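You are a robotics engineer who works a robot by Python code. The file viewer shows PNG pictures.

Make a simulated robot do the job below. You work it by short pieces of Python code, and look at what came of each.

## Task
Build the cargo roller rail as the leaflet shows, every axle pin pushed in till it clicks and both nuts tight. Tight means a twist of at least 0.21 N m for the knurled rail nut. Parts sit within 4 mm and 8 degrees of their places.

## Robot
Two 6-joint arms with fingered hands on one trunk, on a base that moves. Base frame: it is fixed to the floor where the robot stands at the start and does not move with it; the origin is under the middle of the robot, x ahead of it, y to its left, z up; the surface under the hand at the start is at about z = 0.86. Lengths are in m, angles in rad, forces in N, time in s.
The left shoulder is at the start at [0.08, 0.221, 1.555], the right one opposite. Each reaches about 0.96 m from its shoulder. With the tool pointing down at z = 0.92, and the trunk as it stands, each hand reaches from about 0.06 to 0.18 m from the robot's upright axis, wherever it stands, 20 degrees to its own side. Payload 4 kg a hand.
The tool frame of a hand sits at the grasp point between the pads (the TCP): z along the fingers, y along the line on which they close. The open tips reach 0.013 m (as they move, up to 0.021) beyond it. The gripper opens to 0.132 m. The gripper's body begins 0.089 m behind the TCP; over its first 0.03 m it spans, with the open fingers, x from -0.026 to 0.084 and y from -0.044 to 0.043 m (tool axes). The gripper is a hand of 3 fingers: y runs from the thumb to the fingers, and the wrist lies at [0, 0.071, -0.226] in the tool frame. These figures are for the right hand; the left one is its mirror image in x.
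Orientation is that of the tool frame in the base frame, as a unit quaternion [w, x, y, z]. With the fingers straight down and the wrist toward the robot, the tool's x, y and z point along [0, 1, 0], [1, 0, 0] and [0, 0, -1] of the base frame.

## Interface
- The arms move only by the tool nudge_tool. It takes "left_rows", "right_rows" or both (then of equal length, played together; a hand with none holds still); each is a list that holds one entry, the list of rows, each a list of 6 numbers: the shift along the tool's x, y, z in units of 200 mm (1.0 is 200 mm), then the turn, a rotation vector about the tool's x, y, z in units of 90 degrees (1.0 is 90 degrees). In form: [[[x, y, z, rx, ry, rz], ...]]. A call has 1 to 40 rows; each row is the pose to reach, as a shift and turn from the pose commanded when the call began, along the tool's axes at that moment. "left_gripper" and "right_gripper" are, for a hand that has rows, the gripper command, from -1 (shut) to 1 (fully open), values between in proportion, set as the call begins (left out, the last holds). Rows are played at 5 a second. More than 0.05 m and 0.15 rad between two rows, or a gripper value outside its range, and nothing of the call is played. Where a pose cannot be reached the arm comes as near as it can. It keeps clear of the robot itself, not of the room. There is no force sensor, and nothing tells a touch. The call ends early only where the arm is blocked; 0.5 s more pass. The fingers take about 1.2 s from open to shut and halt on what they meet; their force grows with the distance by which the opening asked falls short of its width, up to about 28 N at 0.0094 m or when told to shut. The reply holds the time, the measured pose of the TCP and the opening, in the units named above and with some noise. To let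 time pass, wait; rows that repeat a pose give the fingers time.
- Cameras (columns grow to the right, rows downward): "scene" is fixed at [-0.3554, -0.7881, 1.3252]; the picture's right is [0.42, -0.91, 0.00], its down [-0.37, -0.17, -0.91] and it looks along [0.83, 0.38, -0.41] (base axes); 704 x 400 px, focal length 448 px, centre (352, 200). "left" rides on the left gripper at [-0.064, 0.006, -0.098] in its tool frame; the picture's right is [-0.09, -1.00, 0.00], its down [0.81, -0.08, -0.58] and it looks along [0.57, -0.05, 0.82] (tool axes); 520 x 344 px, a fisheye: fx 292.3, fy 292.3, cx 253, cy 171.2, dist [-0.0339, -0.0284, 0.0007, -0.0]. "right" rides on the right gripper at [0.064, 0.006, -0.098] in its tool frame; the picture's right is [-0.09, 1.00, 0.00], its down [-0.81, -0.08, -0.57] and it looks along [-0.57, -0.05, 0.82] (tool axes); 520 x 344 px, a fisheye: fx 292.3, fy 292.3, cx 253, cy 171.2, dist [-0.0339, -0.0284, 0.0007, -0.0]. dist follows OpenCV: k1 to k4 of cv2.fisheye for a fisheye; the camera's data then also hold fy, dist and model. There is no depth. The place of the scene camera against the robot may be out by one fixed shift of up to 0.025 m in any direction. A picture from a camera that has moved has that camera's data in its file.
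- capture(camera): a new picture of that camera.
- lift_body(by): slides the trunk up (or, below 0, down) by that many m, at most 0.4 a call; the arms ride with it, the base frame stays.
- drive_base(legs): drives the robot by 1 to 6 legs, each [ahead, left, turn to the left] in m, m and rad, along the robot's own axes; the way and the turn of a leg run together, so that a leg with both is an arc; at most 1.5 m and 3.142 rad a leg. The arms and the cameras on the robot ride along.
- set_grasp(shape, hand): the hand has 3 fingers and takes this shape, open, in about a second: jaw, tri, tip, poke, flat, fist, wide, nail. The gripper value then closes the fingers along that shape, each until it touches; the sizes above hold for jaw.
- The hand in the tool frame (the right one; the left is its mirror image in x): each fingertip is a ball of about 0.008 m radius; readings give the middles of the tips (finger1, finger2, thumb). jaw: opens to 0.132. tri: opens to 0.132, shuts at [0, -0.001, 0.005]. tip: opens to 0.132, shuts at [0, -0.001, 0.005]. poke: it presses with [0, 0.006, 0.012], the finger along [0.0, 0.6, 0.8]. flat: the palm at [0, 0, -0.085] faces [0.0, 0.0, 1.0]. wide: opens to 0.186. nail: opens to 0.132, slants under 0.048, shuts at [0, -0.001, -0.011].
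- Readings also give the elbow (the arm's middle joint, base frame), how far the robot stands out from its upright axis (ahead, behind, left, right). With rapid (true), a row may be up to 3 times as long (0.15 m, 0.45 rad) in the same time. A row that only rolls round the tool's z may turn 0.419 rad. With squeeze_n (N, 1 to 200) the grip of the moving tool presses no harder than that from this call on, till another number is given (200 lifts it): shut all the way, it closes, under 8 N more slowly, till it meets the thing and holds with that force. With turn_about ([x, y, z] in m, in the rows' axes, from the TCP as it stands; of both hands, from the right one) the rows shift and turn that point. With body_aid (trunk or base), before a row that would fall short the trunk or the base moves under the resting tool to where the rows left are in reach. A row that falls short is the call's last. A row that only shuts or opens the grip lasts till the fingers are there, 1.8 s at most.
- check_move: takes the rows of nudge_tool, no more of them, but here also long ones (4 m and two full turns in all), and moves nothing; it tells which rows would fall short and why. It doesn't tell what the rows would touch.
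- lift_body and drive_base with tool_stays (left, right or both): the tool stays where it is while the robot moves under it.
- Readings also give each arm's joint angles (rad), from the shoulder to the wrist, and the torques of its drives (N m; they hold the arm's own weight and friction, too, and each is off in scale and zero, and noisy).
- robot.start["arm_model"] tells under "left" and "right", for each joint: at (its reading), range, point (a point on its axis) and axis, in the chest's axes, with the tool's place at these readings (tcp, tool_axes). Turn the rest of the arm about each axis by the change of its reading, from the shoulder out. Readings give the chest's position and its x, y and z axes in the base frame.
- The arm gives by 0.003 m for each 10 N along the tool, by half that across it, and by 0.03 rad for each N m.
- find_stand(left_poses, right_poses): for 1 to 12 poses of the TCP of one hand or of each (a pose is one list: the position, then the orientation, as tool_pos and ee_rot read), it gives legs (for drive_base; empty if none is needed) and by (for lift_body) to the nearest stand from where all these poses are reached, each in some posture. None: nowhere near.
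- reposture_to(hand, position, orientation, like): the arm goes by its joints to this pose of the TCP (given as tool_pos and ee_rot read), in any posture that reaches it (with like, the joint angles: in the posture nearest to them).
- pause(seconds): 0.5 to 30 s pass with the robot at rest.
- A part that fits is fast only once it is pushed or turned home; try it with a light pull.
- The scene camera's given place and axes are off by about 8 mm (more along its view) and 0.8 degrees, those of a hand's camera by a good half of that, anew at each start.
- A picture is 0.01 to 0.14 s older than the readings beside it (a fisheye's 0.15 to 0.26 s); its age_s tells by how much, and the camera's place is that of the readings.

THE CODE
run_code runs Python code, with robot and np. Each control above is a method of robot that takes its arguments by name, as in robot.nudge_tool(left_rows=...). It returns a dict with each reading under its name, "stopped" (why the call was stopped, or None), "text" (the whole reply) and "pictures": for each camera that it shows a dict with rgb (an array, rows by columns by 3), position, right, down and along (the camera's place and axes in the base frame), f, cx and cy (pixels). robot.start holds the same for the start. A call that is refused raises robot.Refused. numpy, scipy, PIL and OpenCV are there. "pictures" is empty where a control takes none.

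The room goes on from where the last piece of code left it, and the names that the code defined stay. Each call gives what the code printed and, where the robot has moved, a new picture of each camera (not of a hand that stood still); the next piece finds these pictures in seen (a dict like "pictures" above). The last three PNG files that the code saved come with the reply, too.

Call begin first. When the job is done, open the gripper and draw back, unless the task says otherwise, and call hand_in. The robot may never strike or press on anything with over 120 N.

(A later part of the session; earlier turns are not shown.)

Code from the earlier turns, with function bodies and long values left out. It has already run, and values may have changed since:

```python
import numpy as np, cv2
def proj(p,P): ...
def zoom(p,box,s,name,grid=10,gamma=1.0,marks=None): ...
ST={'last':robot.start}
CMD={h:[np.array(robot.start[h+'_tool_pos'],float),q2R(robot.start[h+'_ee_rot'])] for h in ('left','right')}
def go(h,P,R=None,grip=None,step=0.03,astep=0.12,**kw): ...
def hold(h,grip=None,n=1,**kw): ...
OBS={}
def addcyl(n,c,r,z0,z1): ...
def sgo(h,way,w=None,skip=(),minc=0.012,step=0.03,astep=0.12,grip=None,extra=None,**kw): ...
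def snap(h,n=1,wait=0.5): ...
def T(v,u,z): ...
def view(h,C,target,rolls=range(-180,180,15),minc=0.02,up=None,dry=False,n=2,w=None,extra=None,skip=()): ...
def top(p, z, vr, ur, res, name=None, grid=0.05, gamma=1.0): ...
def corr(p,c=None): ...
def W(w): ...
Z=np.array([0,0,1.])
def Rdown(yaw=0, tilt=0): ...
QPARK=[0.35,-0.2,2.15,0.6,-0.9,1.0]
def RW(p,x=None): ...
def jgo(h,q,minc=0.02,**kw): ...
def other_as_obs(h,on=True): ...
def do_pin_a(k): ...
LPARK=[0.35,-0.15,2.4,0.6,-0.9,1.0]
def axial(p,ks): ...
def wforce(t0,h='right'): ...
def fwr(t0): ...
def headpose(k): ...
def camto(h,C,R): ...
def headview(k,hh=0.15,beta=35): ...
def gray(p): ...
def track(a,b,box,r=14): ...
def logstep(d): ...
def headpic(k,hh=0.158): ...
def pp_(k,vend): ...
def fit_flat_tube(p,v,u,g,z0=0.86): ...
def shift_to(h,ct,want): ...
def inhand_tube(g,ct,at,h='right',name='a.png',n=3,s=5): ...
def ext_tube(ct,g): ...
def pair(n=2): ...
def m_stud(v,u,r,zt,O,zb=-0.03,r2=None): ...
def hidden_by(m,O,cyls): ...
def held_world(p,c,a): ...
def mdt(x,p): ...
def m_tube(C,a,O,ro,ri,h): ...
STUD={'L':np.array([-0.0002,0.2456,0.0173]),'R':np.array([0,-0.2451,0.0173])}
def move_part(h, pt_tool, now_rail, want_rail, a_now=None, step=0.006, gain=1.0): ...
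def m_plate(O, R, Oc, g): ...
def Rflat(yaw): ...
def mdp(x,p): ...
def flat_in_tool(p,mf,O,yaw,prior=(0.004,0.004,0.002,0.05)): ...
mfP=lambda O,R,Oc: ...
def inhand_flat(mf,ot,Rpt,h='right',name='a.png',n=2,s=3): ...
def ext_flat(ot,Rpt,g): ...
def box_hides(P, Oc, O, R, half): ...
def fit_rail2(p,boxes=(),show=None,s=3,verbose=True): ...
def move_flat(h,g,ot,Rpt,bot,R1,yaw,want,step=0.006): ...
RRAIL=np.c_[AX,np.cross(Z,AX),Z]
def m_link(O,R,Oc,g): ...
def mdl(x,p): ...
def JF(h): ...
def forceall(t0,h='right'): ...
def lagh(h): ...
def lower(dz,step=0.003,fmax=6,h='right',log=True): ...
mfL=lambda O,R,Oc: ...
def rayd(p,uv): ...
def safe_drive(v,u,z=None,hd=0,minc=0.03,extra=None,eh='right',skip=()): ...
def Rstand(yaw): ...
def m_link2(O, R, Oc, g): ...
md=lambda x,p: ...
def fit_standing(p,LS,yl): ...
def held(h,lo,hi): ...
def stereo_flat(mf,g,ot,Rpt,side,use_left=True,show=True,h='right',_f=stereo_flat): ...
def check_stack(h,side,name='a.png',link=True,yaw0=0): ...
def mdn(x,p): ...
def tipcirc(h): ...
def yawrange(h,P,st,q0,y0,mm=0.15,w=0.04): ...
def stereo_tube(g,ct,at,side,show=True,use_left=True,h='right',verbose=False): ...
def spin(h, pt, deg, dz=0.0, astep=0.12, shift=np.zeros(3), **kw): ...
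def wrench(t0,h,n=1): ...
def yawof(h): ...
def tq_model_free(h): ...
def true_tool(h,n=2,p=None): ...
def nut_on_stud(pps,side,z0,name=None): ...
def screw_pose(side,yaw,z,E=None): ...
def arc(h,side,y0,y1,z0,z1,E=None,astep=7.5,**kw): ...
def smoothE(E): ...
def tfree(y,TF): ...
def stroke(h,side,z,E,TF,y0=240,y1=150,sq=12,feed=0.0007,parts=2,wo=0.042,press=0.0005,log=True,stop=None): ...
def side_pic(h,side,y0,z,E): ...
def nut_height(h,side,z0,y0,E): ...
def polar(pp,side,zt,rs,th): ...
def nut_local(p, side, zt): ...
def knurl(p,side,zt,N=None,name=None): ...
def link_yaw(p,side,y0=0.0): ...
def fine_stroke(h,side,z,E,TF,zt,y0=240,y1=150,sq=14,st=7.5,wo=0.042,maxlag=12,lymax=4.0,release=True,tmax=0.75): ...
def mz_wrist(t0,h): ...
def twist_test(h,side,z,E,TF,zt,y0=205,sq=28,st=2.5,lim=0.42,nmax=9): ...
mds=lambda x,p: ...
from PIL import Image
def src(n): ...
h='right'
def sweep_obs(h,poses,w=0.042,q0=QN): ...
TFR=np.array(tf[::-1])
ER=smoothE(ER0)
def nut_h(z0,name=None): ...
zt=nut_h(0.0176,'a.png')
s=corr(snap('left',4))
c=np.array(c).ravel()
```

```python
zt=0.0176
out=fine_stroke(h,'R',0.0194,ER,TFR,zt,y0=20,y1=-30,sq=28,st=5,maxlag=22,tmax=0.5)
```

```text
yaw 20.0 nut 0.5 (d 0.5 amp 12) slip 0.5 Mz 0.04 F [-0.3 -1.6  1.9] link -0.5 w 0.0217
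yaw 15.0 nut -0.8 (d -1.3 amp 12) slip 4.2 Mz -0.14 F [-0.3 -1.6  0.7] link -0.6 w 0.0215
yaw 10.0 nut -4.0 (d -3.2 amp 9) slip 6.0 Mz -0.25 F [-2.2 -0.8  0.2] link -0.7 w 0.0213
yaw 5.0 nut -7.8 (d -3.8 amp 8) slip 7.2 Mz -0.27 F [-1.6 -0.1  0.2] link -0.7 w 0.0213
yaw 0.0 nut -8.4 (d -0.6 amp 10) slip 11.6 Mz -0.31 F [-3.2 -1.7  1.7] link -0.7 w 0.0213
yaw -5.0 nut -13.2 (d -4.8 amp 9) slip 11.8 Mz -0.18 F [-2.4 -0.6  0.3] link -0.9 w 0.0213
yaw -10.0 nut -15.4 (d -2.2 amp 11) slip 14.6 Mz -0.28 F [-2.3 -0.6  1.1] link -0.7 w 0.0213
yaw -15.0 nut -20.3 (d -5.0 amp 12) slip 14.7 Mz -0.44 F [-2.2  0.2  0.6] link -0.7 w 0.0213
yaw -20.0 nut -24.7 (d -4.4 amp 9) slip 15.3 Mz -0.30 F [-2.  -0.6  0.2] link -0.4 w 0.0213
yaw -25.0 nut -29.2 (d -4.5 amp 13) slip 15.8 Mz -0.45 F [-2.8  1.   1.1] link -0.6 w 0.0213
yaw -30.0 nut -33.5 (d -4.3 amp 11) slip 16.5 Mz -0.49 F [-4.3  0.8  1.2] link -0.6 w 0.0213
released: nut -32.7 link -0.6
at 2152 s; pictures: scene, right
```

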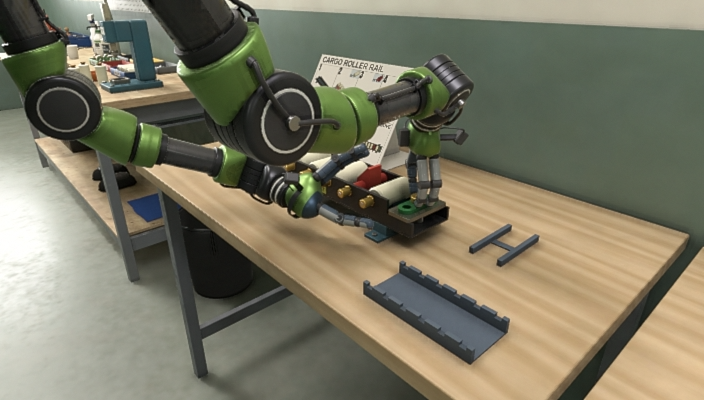

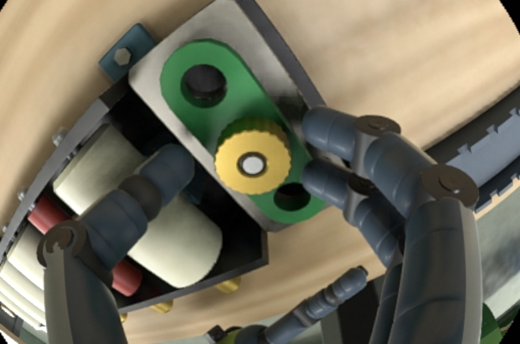

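```python
out=fine_stroke(h,'R',0.0194,ER,TFR,zt,y0=15,y1=-30,sq=28,st=5,maxlag=24,tmax=0.56)
```

```text
yaw 15.0 nut 0.4 (d 0.4 amp 11) slip 0.4 Mz 0.01 F [-0.4 -0.3  1.5] link -0.7 w 0.0235
yaw 10.0 nut 0.2 (d -0.2 amp 9) slip 5.2 Mz -0.12 F [-1.7 -0.5  1.1] link -0.7 w 0.0235
yaw 5.0 nut 0.0 (d -0.2 amp 11) slip 10.0 Mz -0.28 F [-1.1 -1.2  2.6] link -0.7 w 0.0236
yaw 0.0 nut -0.5 (d -0.5 amp 13) slip 14.5 Mz -0.34 F [-2.3 -1.1  2. ] link -0.8 w 0.0236
yaw -5.0 nut -0.2 (d 0.3 amp 7) slip 19.8 Mz -0.12 F [-7.   0.1  2.1] link -0.8 w 0.0226
yaw -10.0 nut 0.1 (d 0.3 amp 8) slip 25.1 Mz -0.20 F [-8.8  0.8  2.3] link -0.6 w 0.0223
released: nut -0.3 link -0.7
at 2165 s; pictures: scene, right
```

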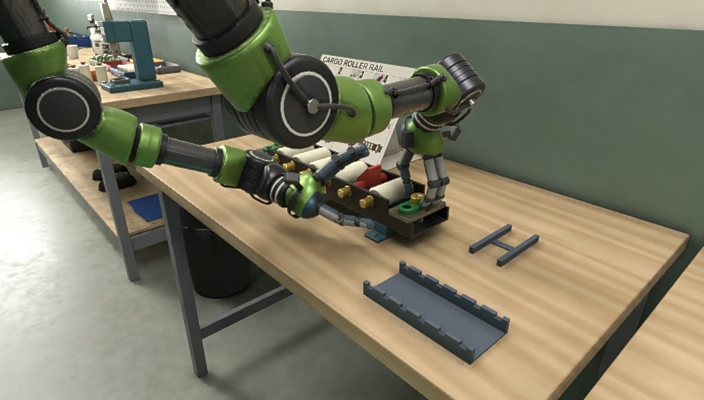

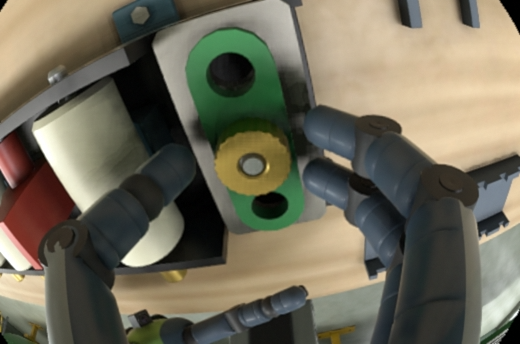

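```python
twist_test(h,'R',0.0194,ER,TFR,zt,y0=5,sq=28,st=2.5,lim=0.46,nmax=9)
```

```text
free bias [0.29 0.03 0.4  0.1  0.03 0.04]
yaw 5.0 nut -0.6 Mz wrist -0.00 fx 0.1 | full [ 0.3 -1.7  2.9] [ 0.01 -0.   -0.  ] [ 0.97  1.73  1.05 -0.17  0.04 -0.01]
yaw 2.5 nut -0.4 Mz wrist -0.17 fx 1.4 | full [ 1.4 -2.6  4.2] [ 0.05 -0.03 -0.18] [ 1.87  2.97  1.93 -0.25  0.43  0.  ]
yaw 0.0 nut -0.4 Mz wrist -0.33 fx 2.3 | full [ 2.4 -0.8  0.8] [-0.22  0.   -0.32] [ 0.62  1.71  1.02 -0.37  0.71  0.04]
yaw -2.5 nut -0.9 Mz wrist -0.41 fx -0.9 | full [-0.7 -1.   0.9] [-0.01  0.04 -0.4 ] [ 0.87  0.18 -0.05 -0.17  0.06  0.4 ]
yaw -5.0 nut -2.9 Mz wrist -0.44 fx -0.7 | full [-0.9 -1.7  2.3] [ 0.04 -0.01 -0.44] [ 1.37  0.66  0.65 -0.18  0.11  0.4 ]
yaw -7.5 nut -4.5 Mz wrist -0.56 fx 0.9 | full [ 0.5 -2.2  3.4] [-0.07 -0.01 -0.57] [ 1.72  2.07  1.46 -0.34  0.51  0.36]
released nut -4.6 link -0.7 Mz -0.08 fx -0.2
at 2178 s; pictures: scene
```

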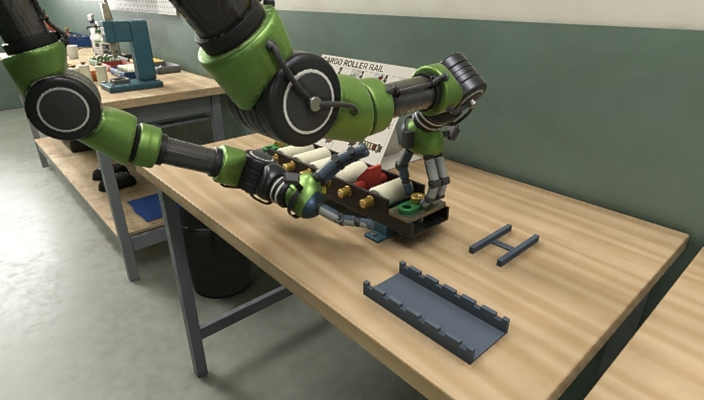

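```python
P,R=CMD[h]
go(h,P+Z*0.03,R,step=0.01,quiet=True)
hold(h,W(0.08),2,squeeze_n=20,quiet=True)
go(h,P+Z*0.055+RRAIL[:,0]*0.01,Rdown(0),step=0.02,quiet=True)
addcyl('nutR',RW([STUD['R'][0],STUD['R'][1],0])[:2],0.015,0.937,0.951) if len(OBS['nutL'])==5 else None
print(OBS['nutL'],OBS['nutR'])
p=corr(snap(h,3)); print('link yaw',link_yaw(p,'R',0))
other_as_obs('right',True)
jgo('left',LPARK)
other_as_obs('right',False)
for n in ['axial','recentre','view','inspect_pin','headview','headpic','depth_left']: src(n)
```

```text
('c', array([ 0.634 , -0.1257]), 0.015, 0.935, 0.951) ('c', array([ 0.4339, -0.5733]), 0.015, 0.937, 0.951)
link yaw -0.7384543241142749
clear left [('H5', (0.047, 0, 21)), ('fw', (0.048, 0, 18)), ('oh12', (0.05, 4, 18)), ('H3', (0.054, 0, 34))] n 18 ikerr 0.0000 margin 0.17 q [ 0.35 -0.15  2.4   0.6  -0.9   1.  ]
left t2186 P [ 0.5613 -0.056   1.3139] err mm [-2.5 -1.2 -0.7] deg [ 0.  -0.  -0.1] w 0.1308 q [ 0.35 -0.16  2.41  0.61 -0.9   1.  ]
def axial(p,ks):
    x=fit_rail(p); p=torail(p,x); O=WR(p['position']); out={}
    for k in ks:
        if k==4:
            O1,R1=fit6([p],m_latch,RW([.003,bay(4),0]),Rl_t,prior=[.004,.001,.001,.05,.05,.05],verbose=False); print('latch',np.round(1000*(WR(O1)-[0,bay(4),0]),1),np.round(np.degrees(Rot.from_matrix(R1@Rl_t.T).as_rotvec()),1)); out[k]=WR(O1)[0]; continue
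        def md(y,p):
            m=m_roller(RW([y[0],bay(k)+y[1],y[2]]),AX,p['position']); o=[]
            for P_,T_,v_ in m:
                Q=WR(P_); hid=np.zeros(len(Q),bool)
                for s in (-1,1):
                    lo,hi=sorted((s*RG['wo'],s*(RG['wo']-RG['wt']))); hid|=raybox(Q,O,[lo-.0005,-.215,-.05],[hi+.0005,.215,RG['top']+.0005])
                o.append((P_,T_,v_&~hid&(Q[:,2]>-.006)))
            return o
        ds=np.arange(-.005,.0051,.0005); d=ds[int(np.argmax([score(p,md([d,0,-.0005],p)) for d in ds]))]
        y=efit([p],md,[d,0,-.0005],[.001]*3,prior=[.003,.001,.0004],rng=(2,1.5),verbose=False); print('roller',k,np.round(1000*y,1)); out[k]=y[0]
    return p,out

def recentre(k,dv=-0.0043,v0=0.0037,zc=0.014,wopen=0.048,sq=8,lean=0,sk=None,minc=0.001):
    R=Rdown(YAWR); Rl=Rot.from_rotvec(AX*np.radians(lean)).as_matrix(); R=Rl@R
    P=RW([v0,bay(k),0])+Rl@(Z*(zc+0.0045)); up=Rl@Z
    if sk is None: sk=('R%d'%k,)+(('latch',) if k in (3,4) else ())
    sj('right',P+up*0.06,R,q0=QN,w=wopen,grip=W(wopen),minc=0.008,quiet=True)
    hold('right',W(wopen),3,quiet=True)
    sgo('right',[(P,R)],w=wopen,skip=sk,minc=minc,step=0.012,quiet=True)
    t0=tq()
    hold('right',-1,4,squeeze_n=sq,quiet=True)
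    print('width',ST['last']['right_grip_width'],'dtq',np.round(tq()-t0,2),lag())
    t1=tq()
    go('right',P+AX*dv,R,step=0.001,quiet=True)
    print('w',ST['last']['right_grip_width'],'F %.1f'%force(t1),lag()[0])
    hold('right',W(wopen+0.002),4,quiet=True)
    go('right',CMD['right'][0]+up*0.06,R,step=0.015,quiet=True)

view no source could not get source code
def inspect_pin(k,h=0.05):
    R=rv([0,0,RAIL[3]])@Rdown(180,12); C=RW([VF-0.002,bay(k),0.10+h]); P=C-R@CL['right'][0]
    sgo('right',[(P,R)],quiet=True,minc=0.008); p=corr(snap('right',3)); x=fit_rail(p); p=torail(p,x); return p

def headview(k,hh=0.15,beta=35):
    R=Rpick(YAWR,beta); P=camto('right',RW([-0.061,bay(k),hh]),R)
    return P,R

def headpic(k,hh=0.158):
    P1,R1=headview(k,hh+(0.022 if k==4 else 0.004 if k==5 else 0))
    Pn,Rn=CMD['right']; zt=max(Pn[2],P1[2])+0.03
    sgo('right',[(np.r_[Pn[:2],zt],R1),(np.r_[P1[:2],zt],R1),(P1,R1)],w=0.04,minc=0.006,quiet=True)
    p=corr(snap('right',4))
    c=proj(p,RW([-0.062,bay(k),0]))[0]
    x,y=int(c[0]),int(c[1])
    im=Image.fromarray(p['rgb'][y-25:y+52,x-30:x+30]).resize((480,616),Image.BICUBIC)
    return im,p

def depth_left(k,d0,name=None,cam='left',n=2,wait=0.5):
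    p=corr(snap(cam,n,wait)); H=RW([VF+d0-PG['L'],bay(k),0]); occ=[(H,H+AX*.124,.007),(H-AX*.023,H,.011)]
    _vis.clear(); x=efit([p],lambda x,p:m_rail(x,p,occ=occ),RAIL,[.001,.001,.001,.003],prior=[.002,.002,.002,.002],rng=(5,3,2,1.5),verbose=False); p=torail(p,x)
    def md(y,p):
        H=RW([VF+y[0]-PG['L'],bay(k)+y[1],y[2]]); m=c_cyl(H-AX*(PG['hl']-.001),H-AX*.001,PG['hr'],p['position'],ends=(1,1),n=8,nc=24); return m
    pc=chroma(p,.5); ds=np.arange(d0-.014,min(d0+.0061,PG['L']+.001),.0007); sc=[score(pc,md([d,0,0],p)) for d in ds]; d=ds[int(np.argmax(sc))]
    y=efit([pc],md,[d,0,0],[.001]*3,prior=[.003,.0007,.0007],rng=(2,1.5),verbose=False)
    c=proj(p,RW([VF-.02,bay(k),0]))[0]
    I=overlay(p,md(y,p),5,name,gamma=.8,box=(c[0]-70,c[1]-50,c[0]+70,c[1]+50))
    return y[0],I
at 2186 s; pictures: scene, right, left
```

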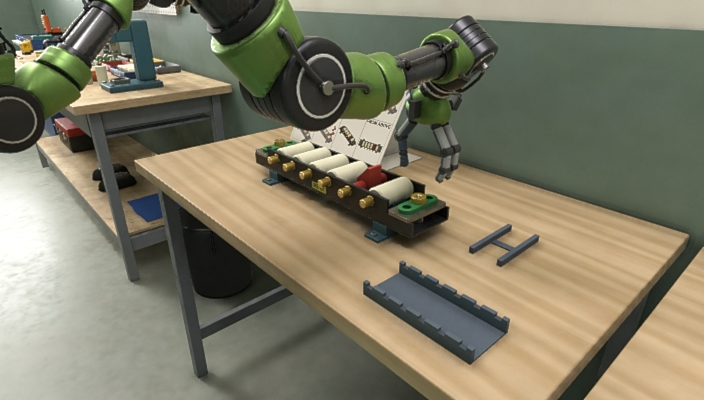

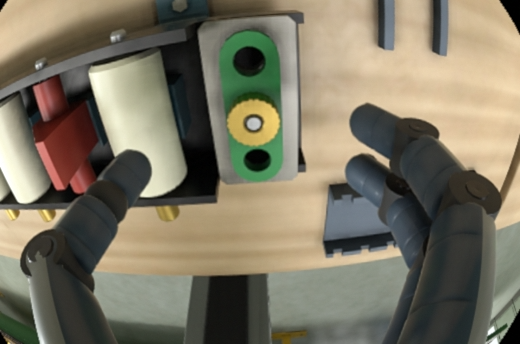

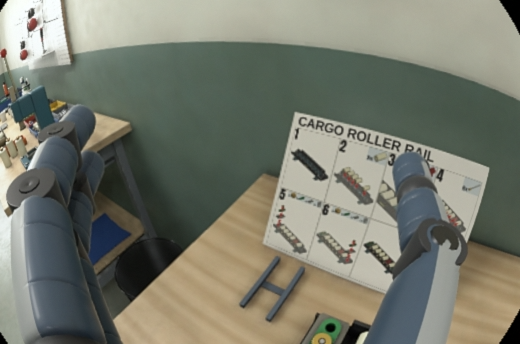

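```python
P,R=CMD[h]
go(h,P+Z*0.08,R,grip=1.0,quiet=True)
p1=corr(view('right',RW([0,-.13,.24]),RW([0.01,-.13,0]),n=3,w=0.132))
pp1,o1=axial(p1,[2,3,4,5])
top(pp1,0.9325,(0.53,0.73),(-0.40,-0.05),0.00035,'a.png',grid=0.05)
```

```text
view roll -15 clear 0.06 q [-0.19  0.28  1.61  0.73 -1.41  1.23]
pic 549
efit n 203 inl 0.91 mad 0.22
rail seen - model (mm,mm,mm,mrad) [-0.3 -0.2 -0.9 -0. ]
roller 2 [ 0.8  0.2 -0.4]
roller 3 [ 0.2 -0.7  1.2]
latch [ 1.6 -0.3  0.6] [ 1.1 -1.   0.7]
roller 5 [1.4 0.4 2.1]
at 2190 s; pictures: scene, right, a.png
```

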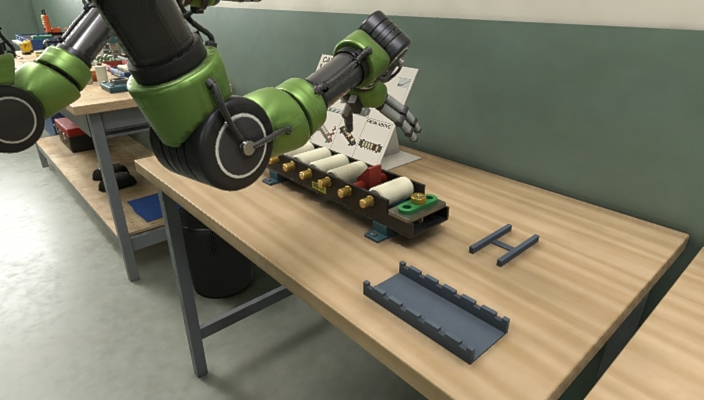

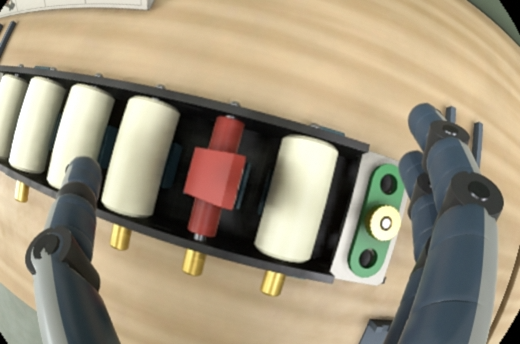

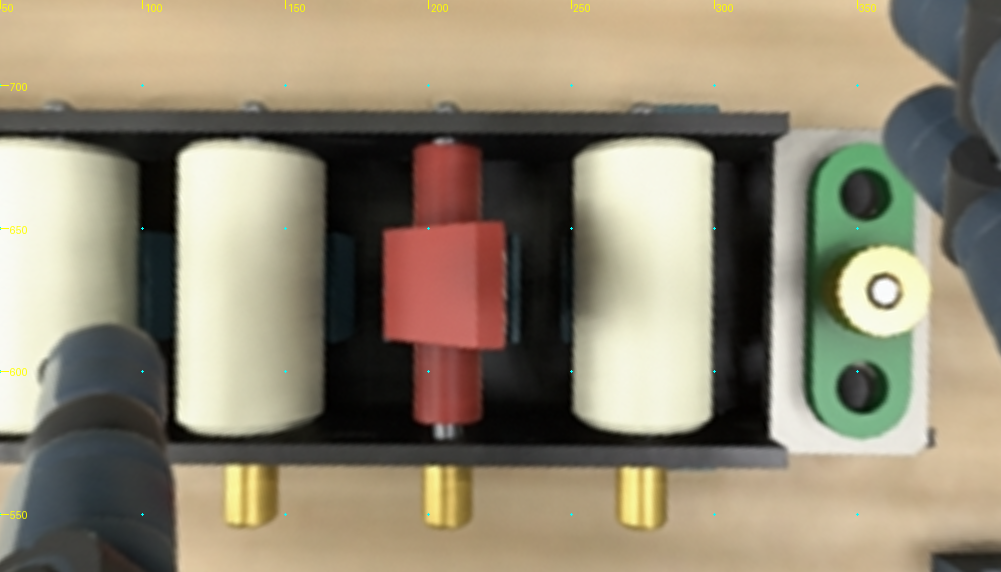

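```python
jgo('right',QPARK)
safe_drive(0.0,0.12,1.52)
p2=corr(view('right',RW([0,.13,.24]),RW([0.01,.13,0]),n=3,w=0.132))
pp2,o2=axial(p2,[0,1,2,3])
top(pp2,0.9325,(0.53,0.73),(-0.14,0.21),0.00035,'a.png',grid=0.05)
print('left link',link_yaw(p2,'L',-1.7))
```

```text
clear right [('latch', (0.063, 0, 18)), ('R5', (0.093, 2, 18)), ('nutR', (0.096, 0, 9)), ('studR', (0.097, 0, 9))] n 11 ikerr 0.0000 margin 0.42 q [ 0.35 -0.2   2.15  0.6  -0.9   1.  ]
right t2193 P [ 0.2677 -0.7561  1.1554] err mm [-0.4 -0.2  0.7] deg [-0.1  0.2  0.2] w 0.1309 q [ 0.35 -0.21  2.17  0.6  -0.91  1.  ]
drive clearance 0.152
base [-0.008  0.116  0.423  1.519] R [ 0.565  -0.2551  1.1555] L [0.5492 0.5007 1.3141]
view roll 0 clear 0.086 q [-0.12  0.17  1.74  0.64 -1.32  1.4 ]
pic 550
efit n 178 inl 0.90 mad 0.22
rail seen - model (mm,mm,mm,mrad) [ 0.3 -0.4 -0.3  0.2]
roller 0 [-0.7 -0.2  1.2]
roller 1 [1.  0.2 1.4]
roller 2 [0.4 1.1 2.1]
roller 3 [ 0.1  0.4 -0.5]
left link -1.885767688851438
at 2199 s; pictures: scene, right, left, a.png
```

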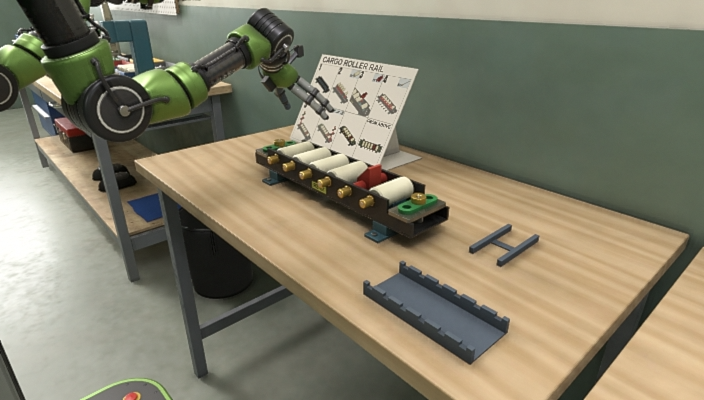

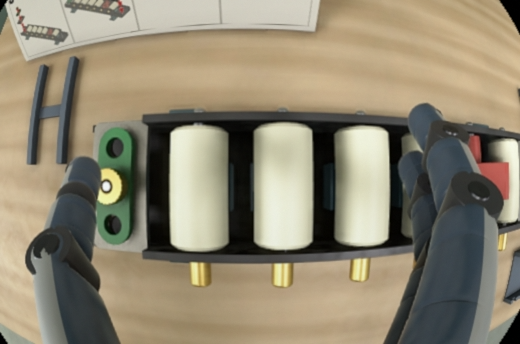

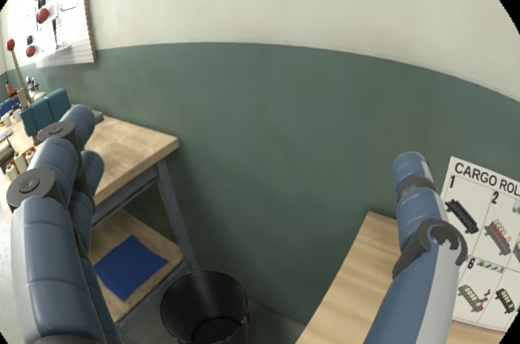

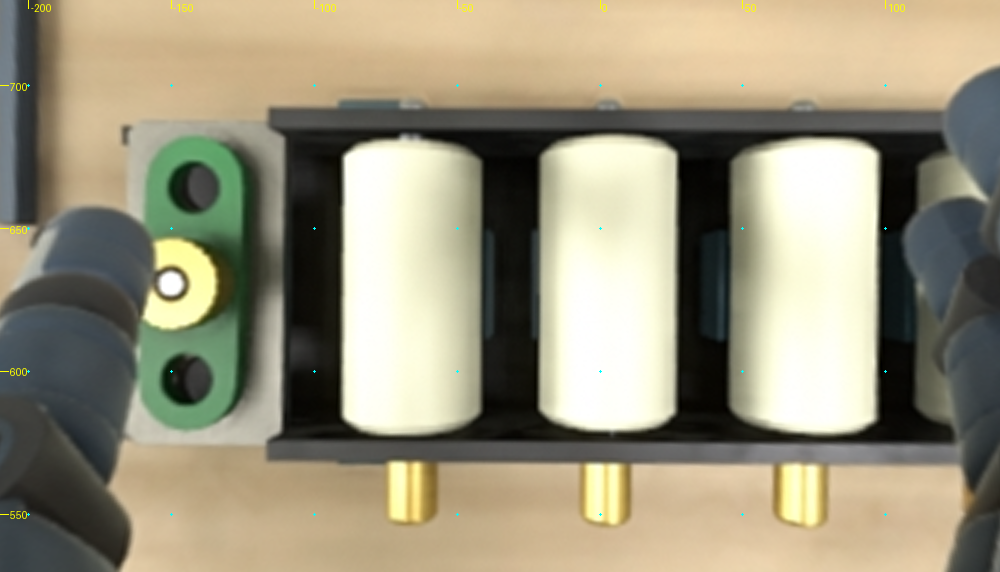

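```python
print(OBS['leaf'])
pl=corr(view('right',T(0.64,0.06,1.12),T(0.85,0.06,0.95),n=4,w=0.132,minc=0.03))
Image.fromarray(pl['rgb'].astype(np.uint8)).resize((1560,1032),Image.BICUBIC).save('a.png')
```

```text
('b', array([ 0.8658, -0.2115,  0.9954]), array([[-0.4173,  0.4638, -0.7815],
       [-0.9088, -0.213 ,  0.3589],
       [ 0.    ,  0.86  ,  0.5103]]), array([0.215, 0.155, 0.004]))
view roll -60 clear 0.034 q [-0.03  0.36  1.27  0.74 -1.3  -0.18]
pic 551
at 2203 s; pictures: scene, right, a.png
```

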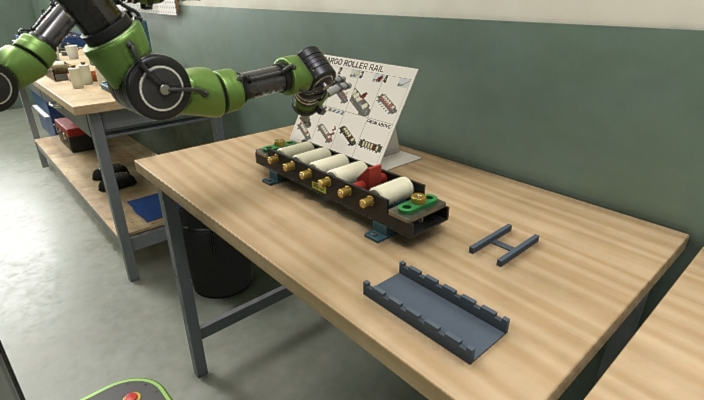

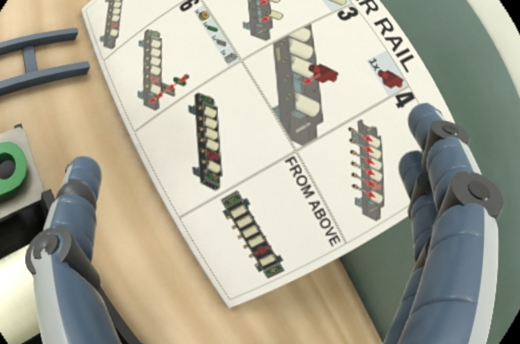

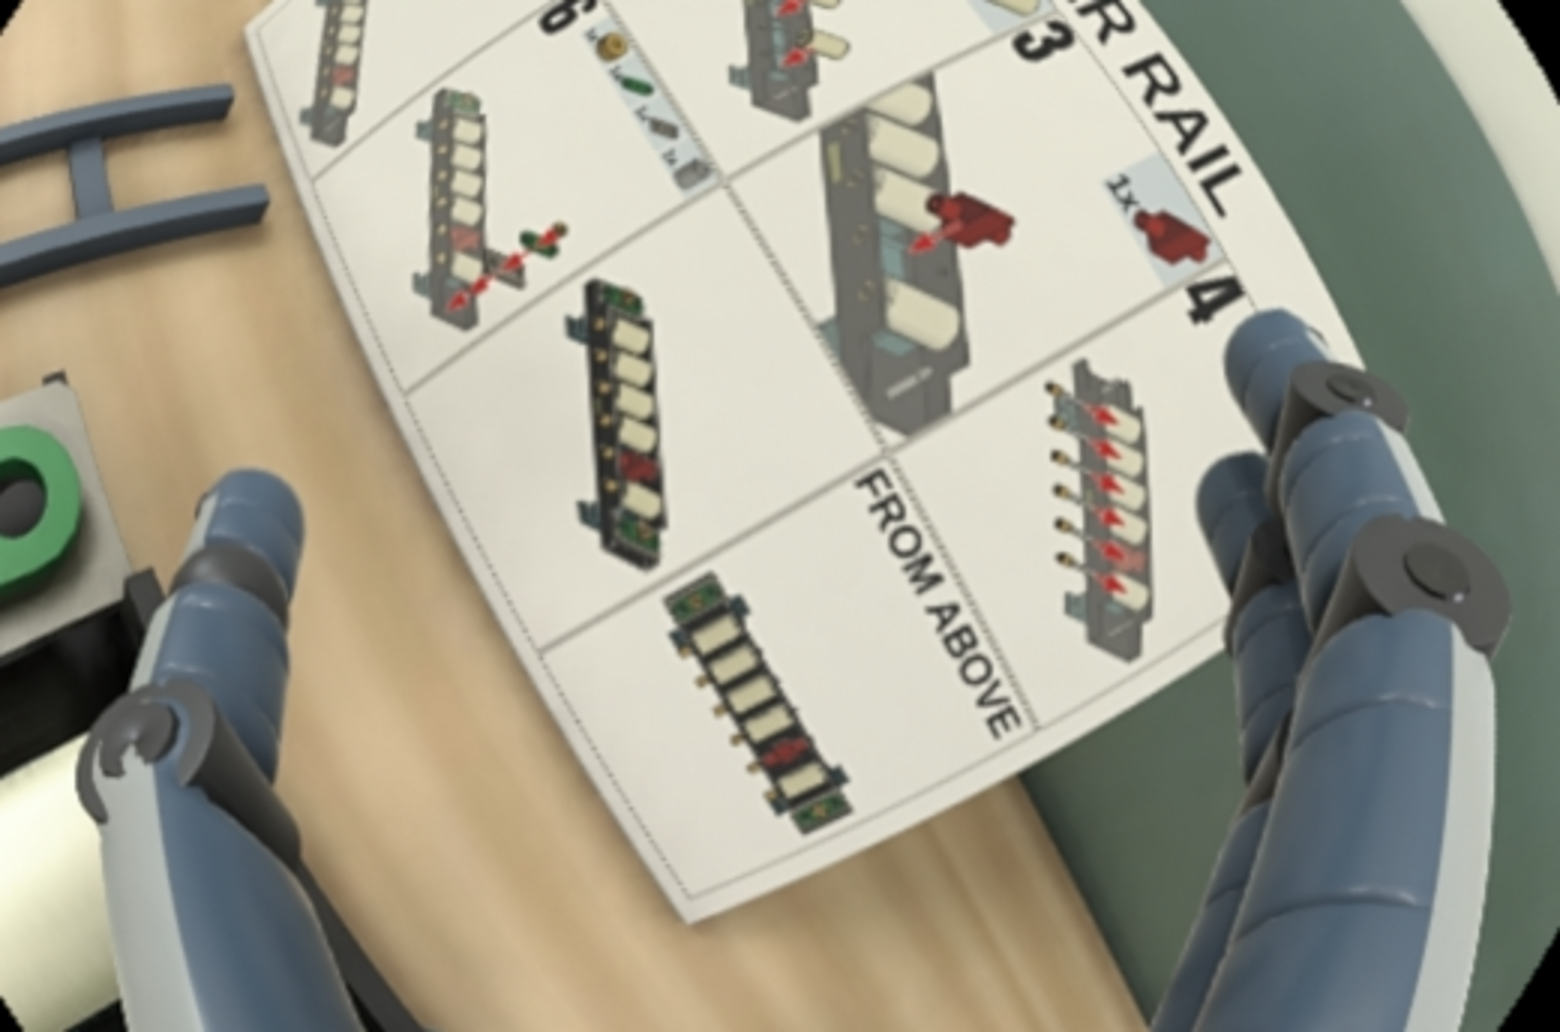

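```python
P,R=CMD['right']
sgo('right',[(P+T(-0.08,0,0.06),R)],w=0.132,minc=0.02)
jgo('right',QPARK)
safe_drive(-0.15,0.12,1.56)
robot.pause(seconds=3)
ps=robot.capture(camera='scene')['pictures']['scene']
Image.fromarray(ps['rgb']).crop((200,40,560,300)).resize((1440,1040),Image.BICUBIC).save('a.png')
print(ST['last']['right_grip_width'],ST['last']['left_grip_width'])
```

```text
clear right [('R0', (0.049, 0, 18)), ('bw', (0.051, 0, 18)), ('nutL', (0.065, 0, 18)), ('lkL', (0.066, 0, 18))] n 4 ikerr 0.0000 margin 0.52 q [-0.04  0.15  1.74  0.7  -1.48  0.  ]
right t2204 P [ 0.6203 -0.2048  1.109 ] err mm [-1.2  0.   1.4] deg [ 0.1  0.1 -0.2] w 0.1309 q [-0.04  0.14  1.75  0.7  -1.48  0.  ]
clear right [('R0', (0.091, 0, 18)), ('R1', (0.103, 2, 18)), ('fw', (0.108, 0, 18)), ('nutL', (0.108, 0, 18))] n 12 ikerr 0.0000 margin 0.42 q [ 0.35 -0.2   2.15  0.6  -0.9   1.  ]
right t2207 P [ 0.4135 -0.4648  1.1563] err mm [-0.4 -0.7  0.8] deg [-0.   0.3  0.2] w 0.1309 q [ 0.36 -0.2   2.16  0.6  -0.91  1.  ]
drive clearance 0.153
base [-0.149  0.12   0.882  1.558] R [ 0.424  -0.2572  1.1937] L [0.4052 0.5053 1.3527]
0.1309 0.1308
at 2214 s; pictures: scene, right, left, a.png
```

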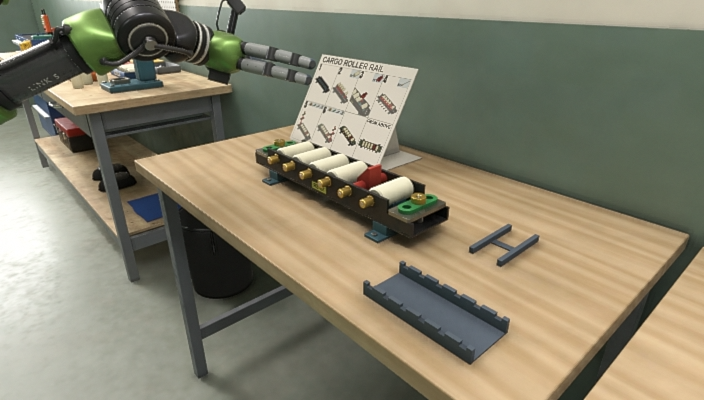

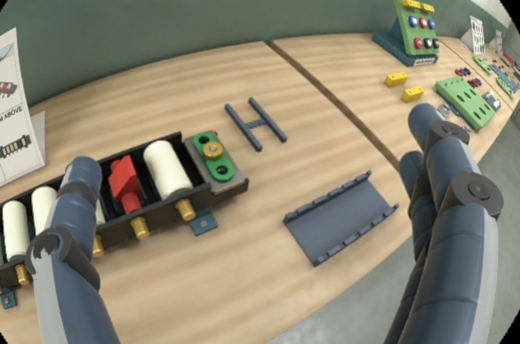

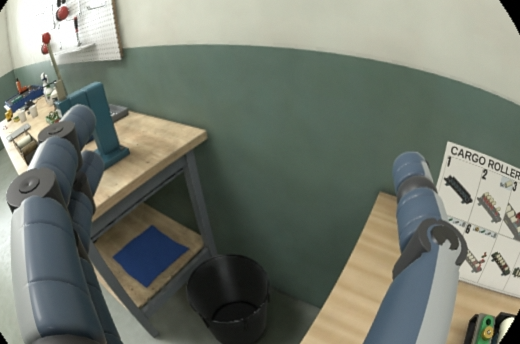

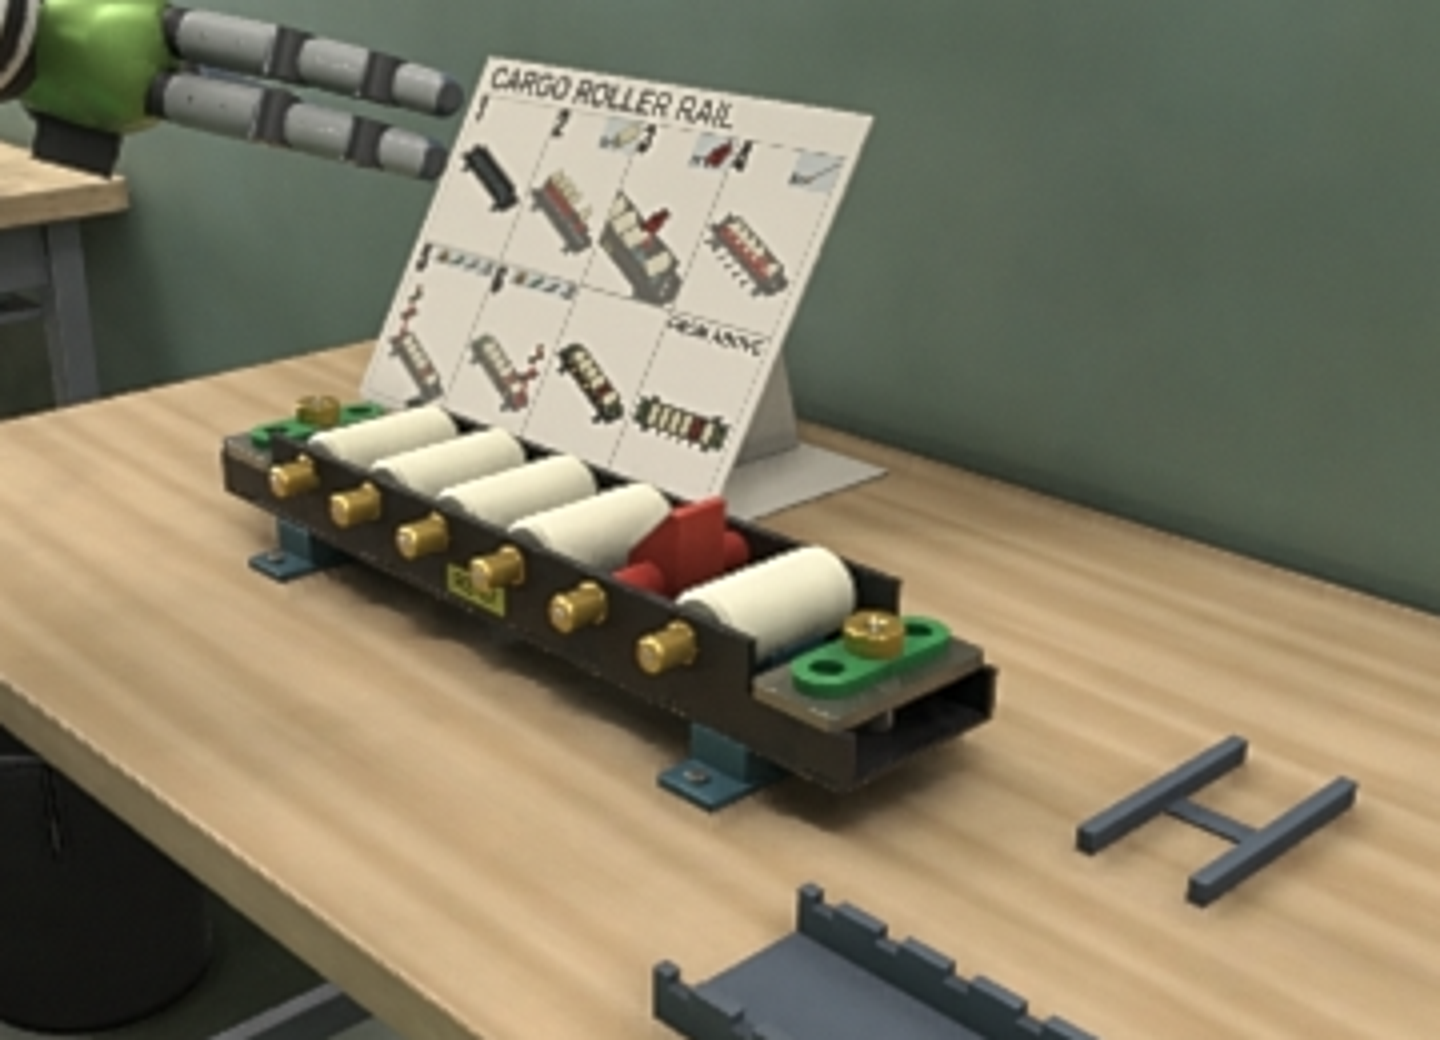

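Request:
hand_in()

```text
Handed in.
```

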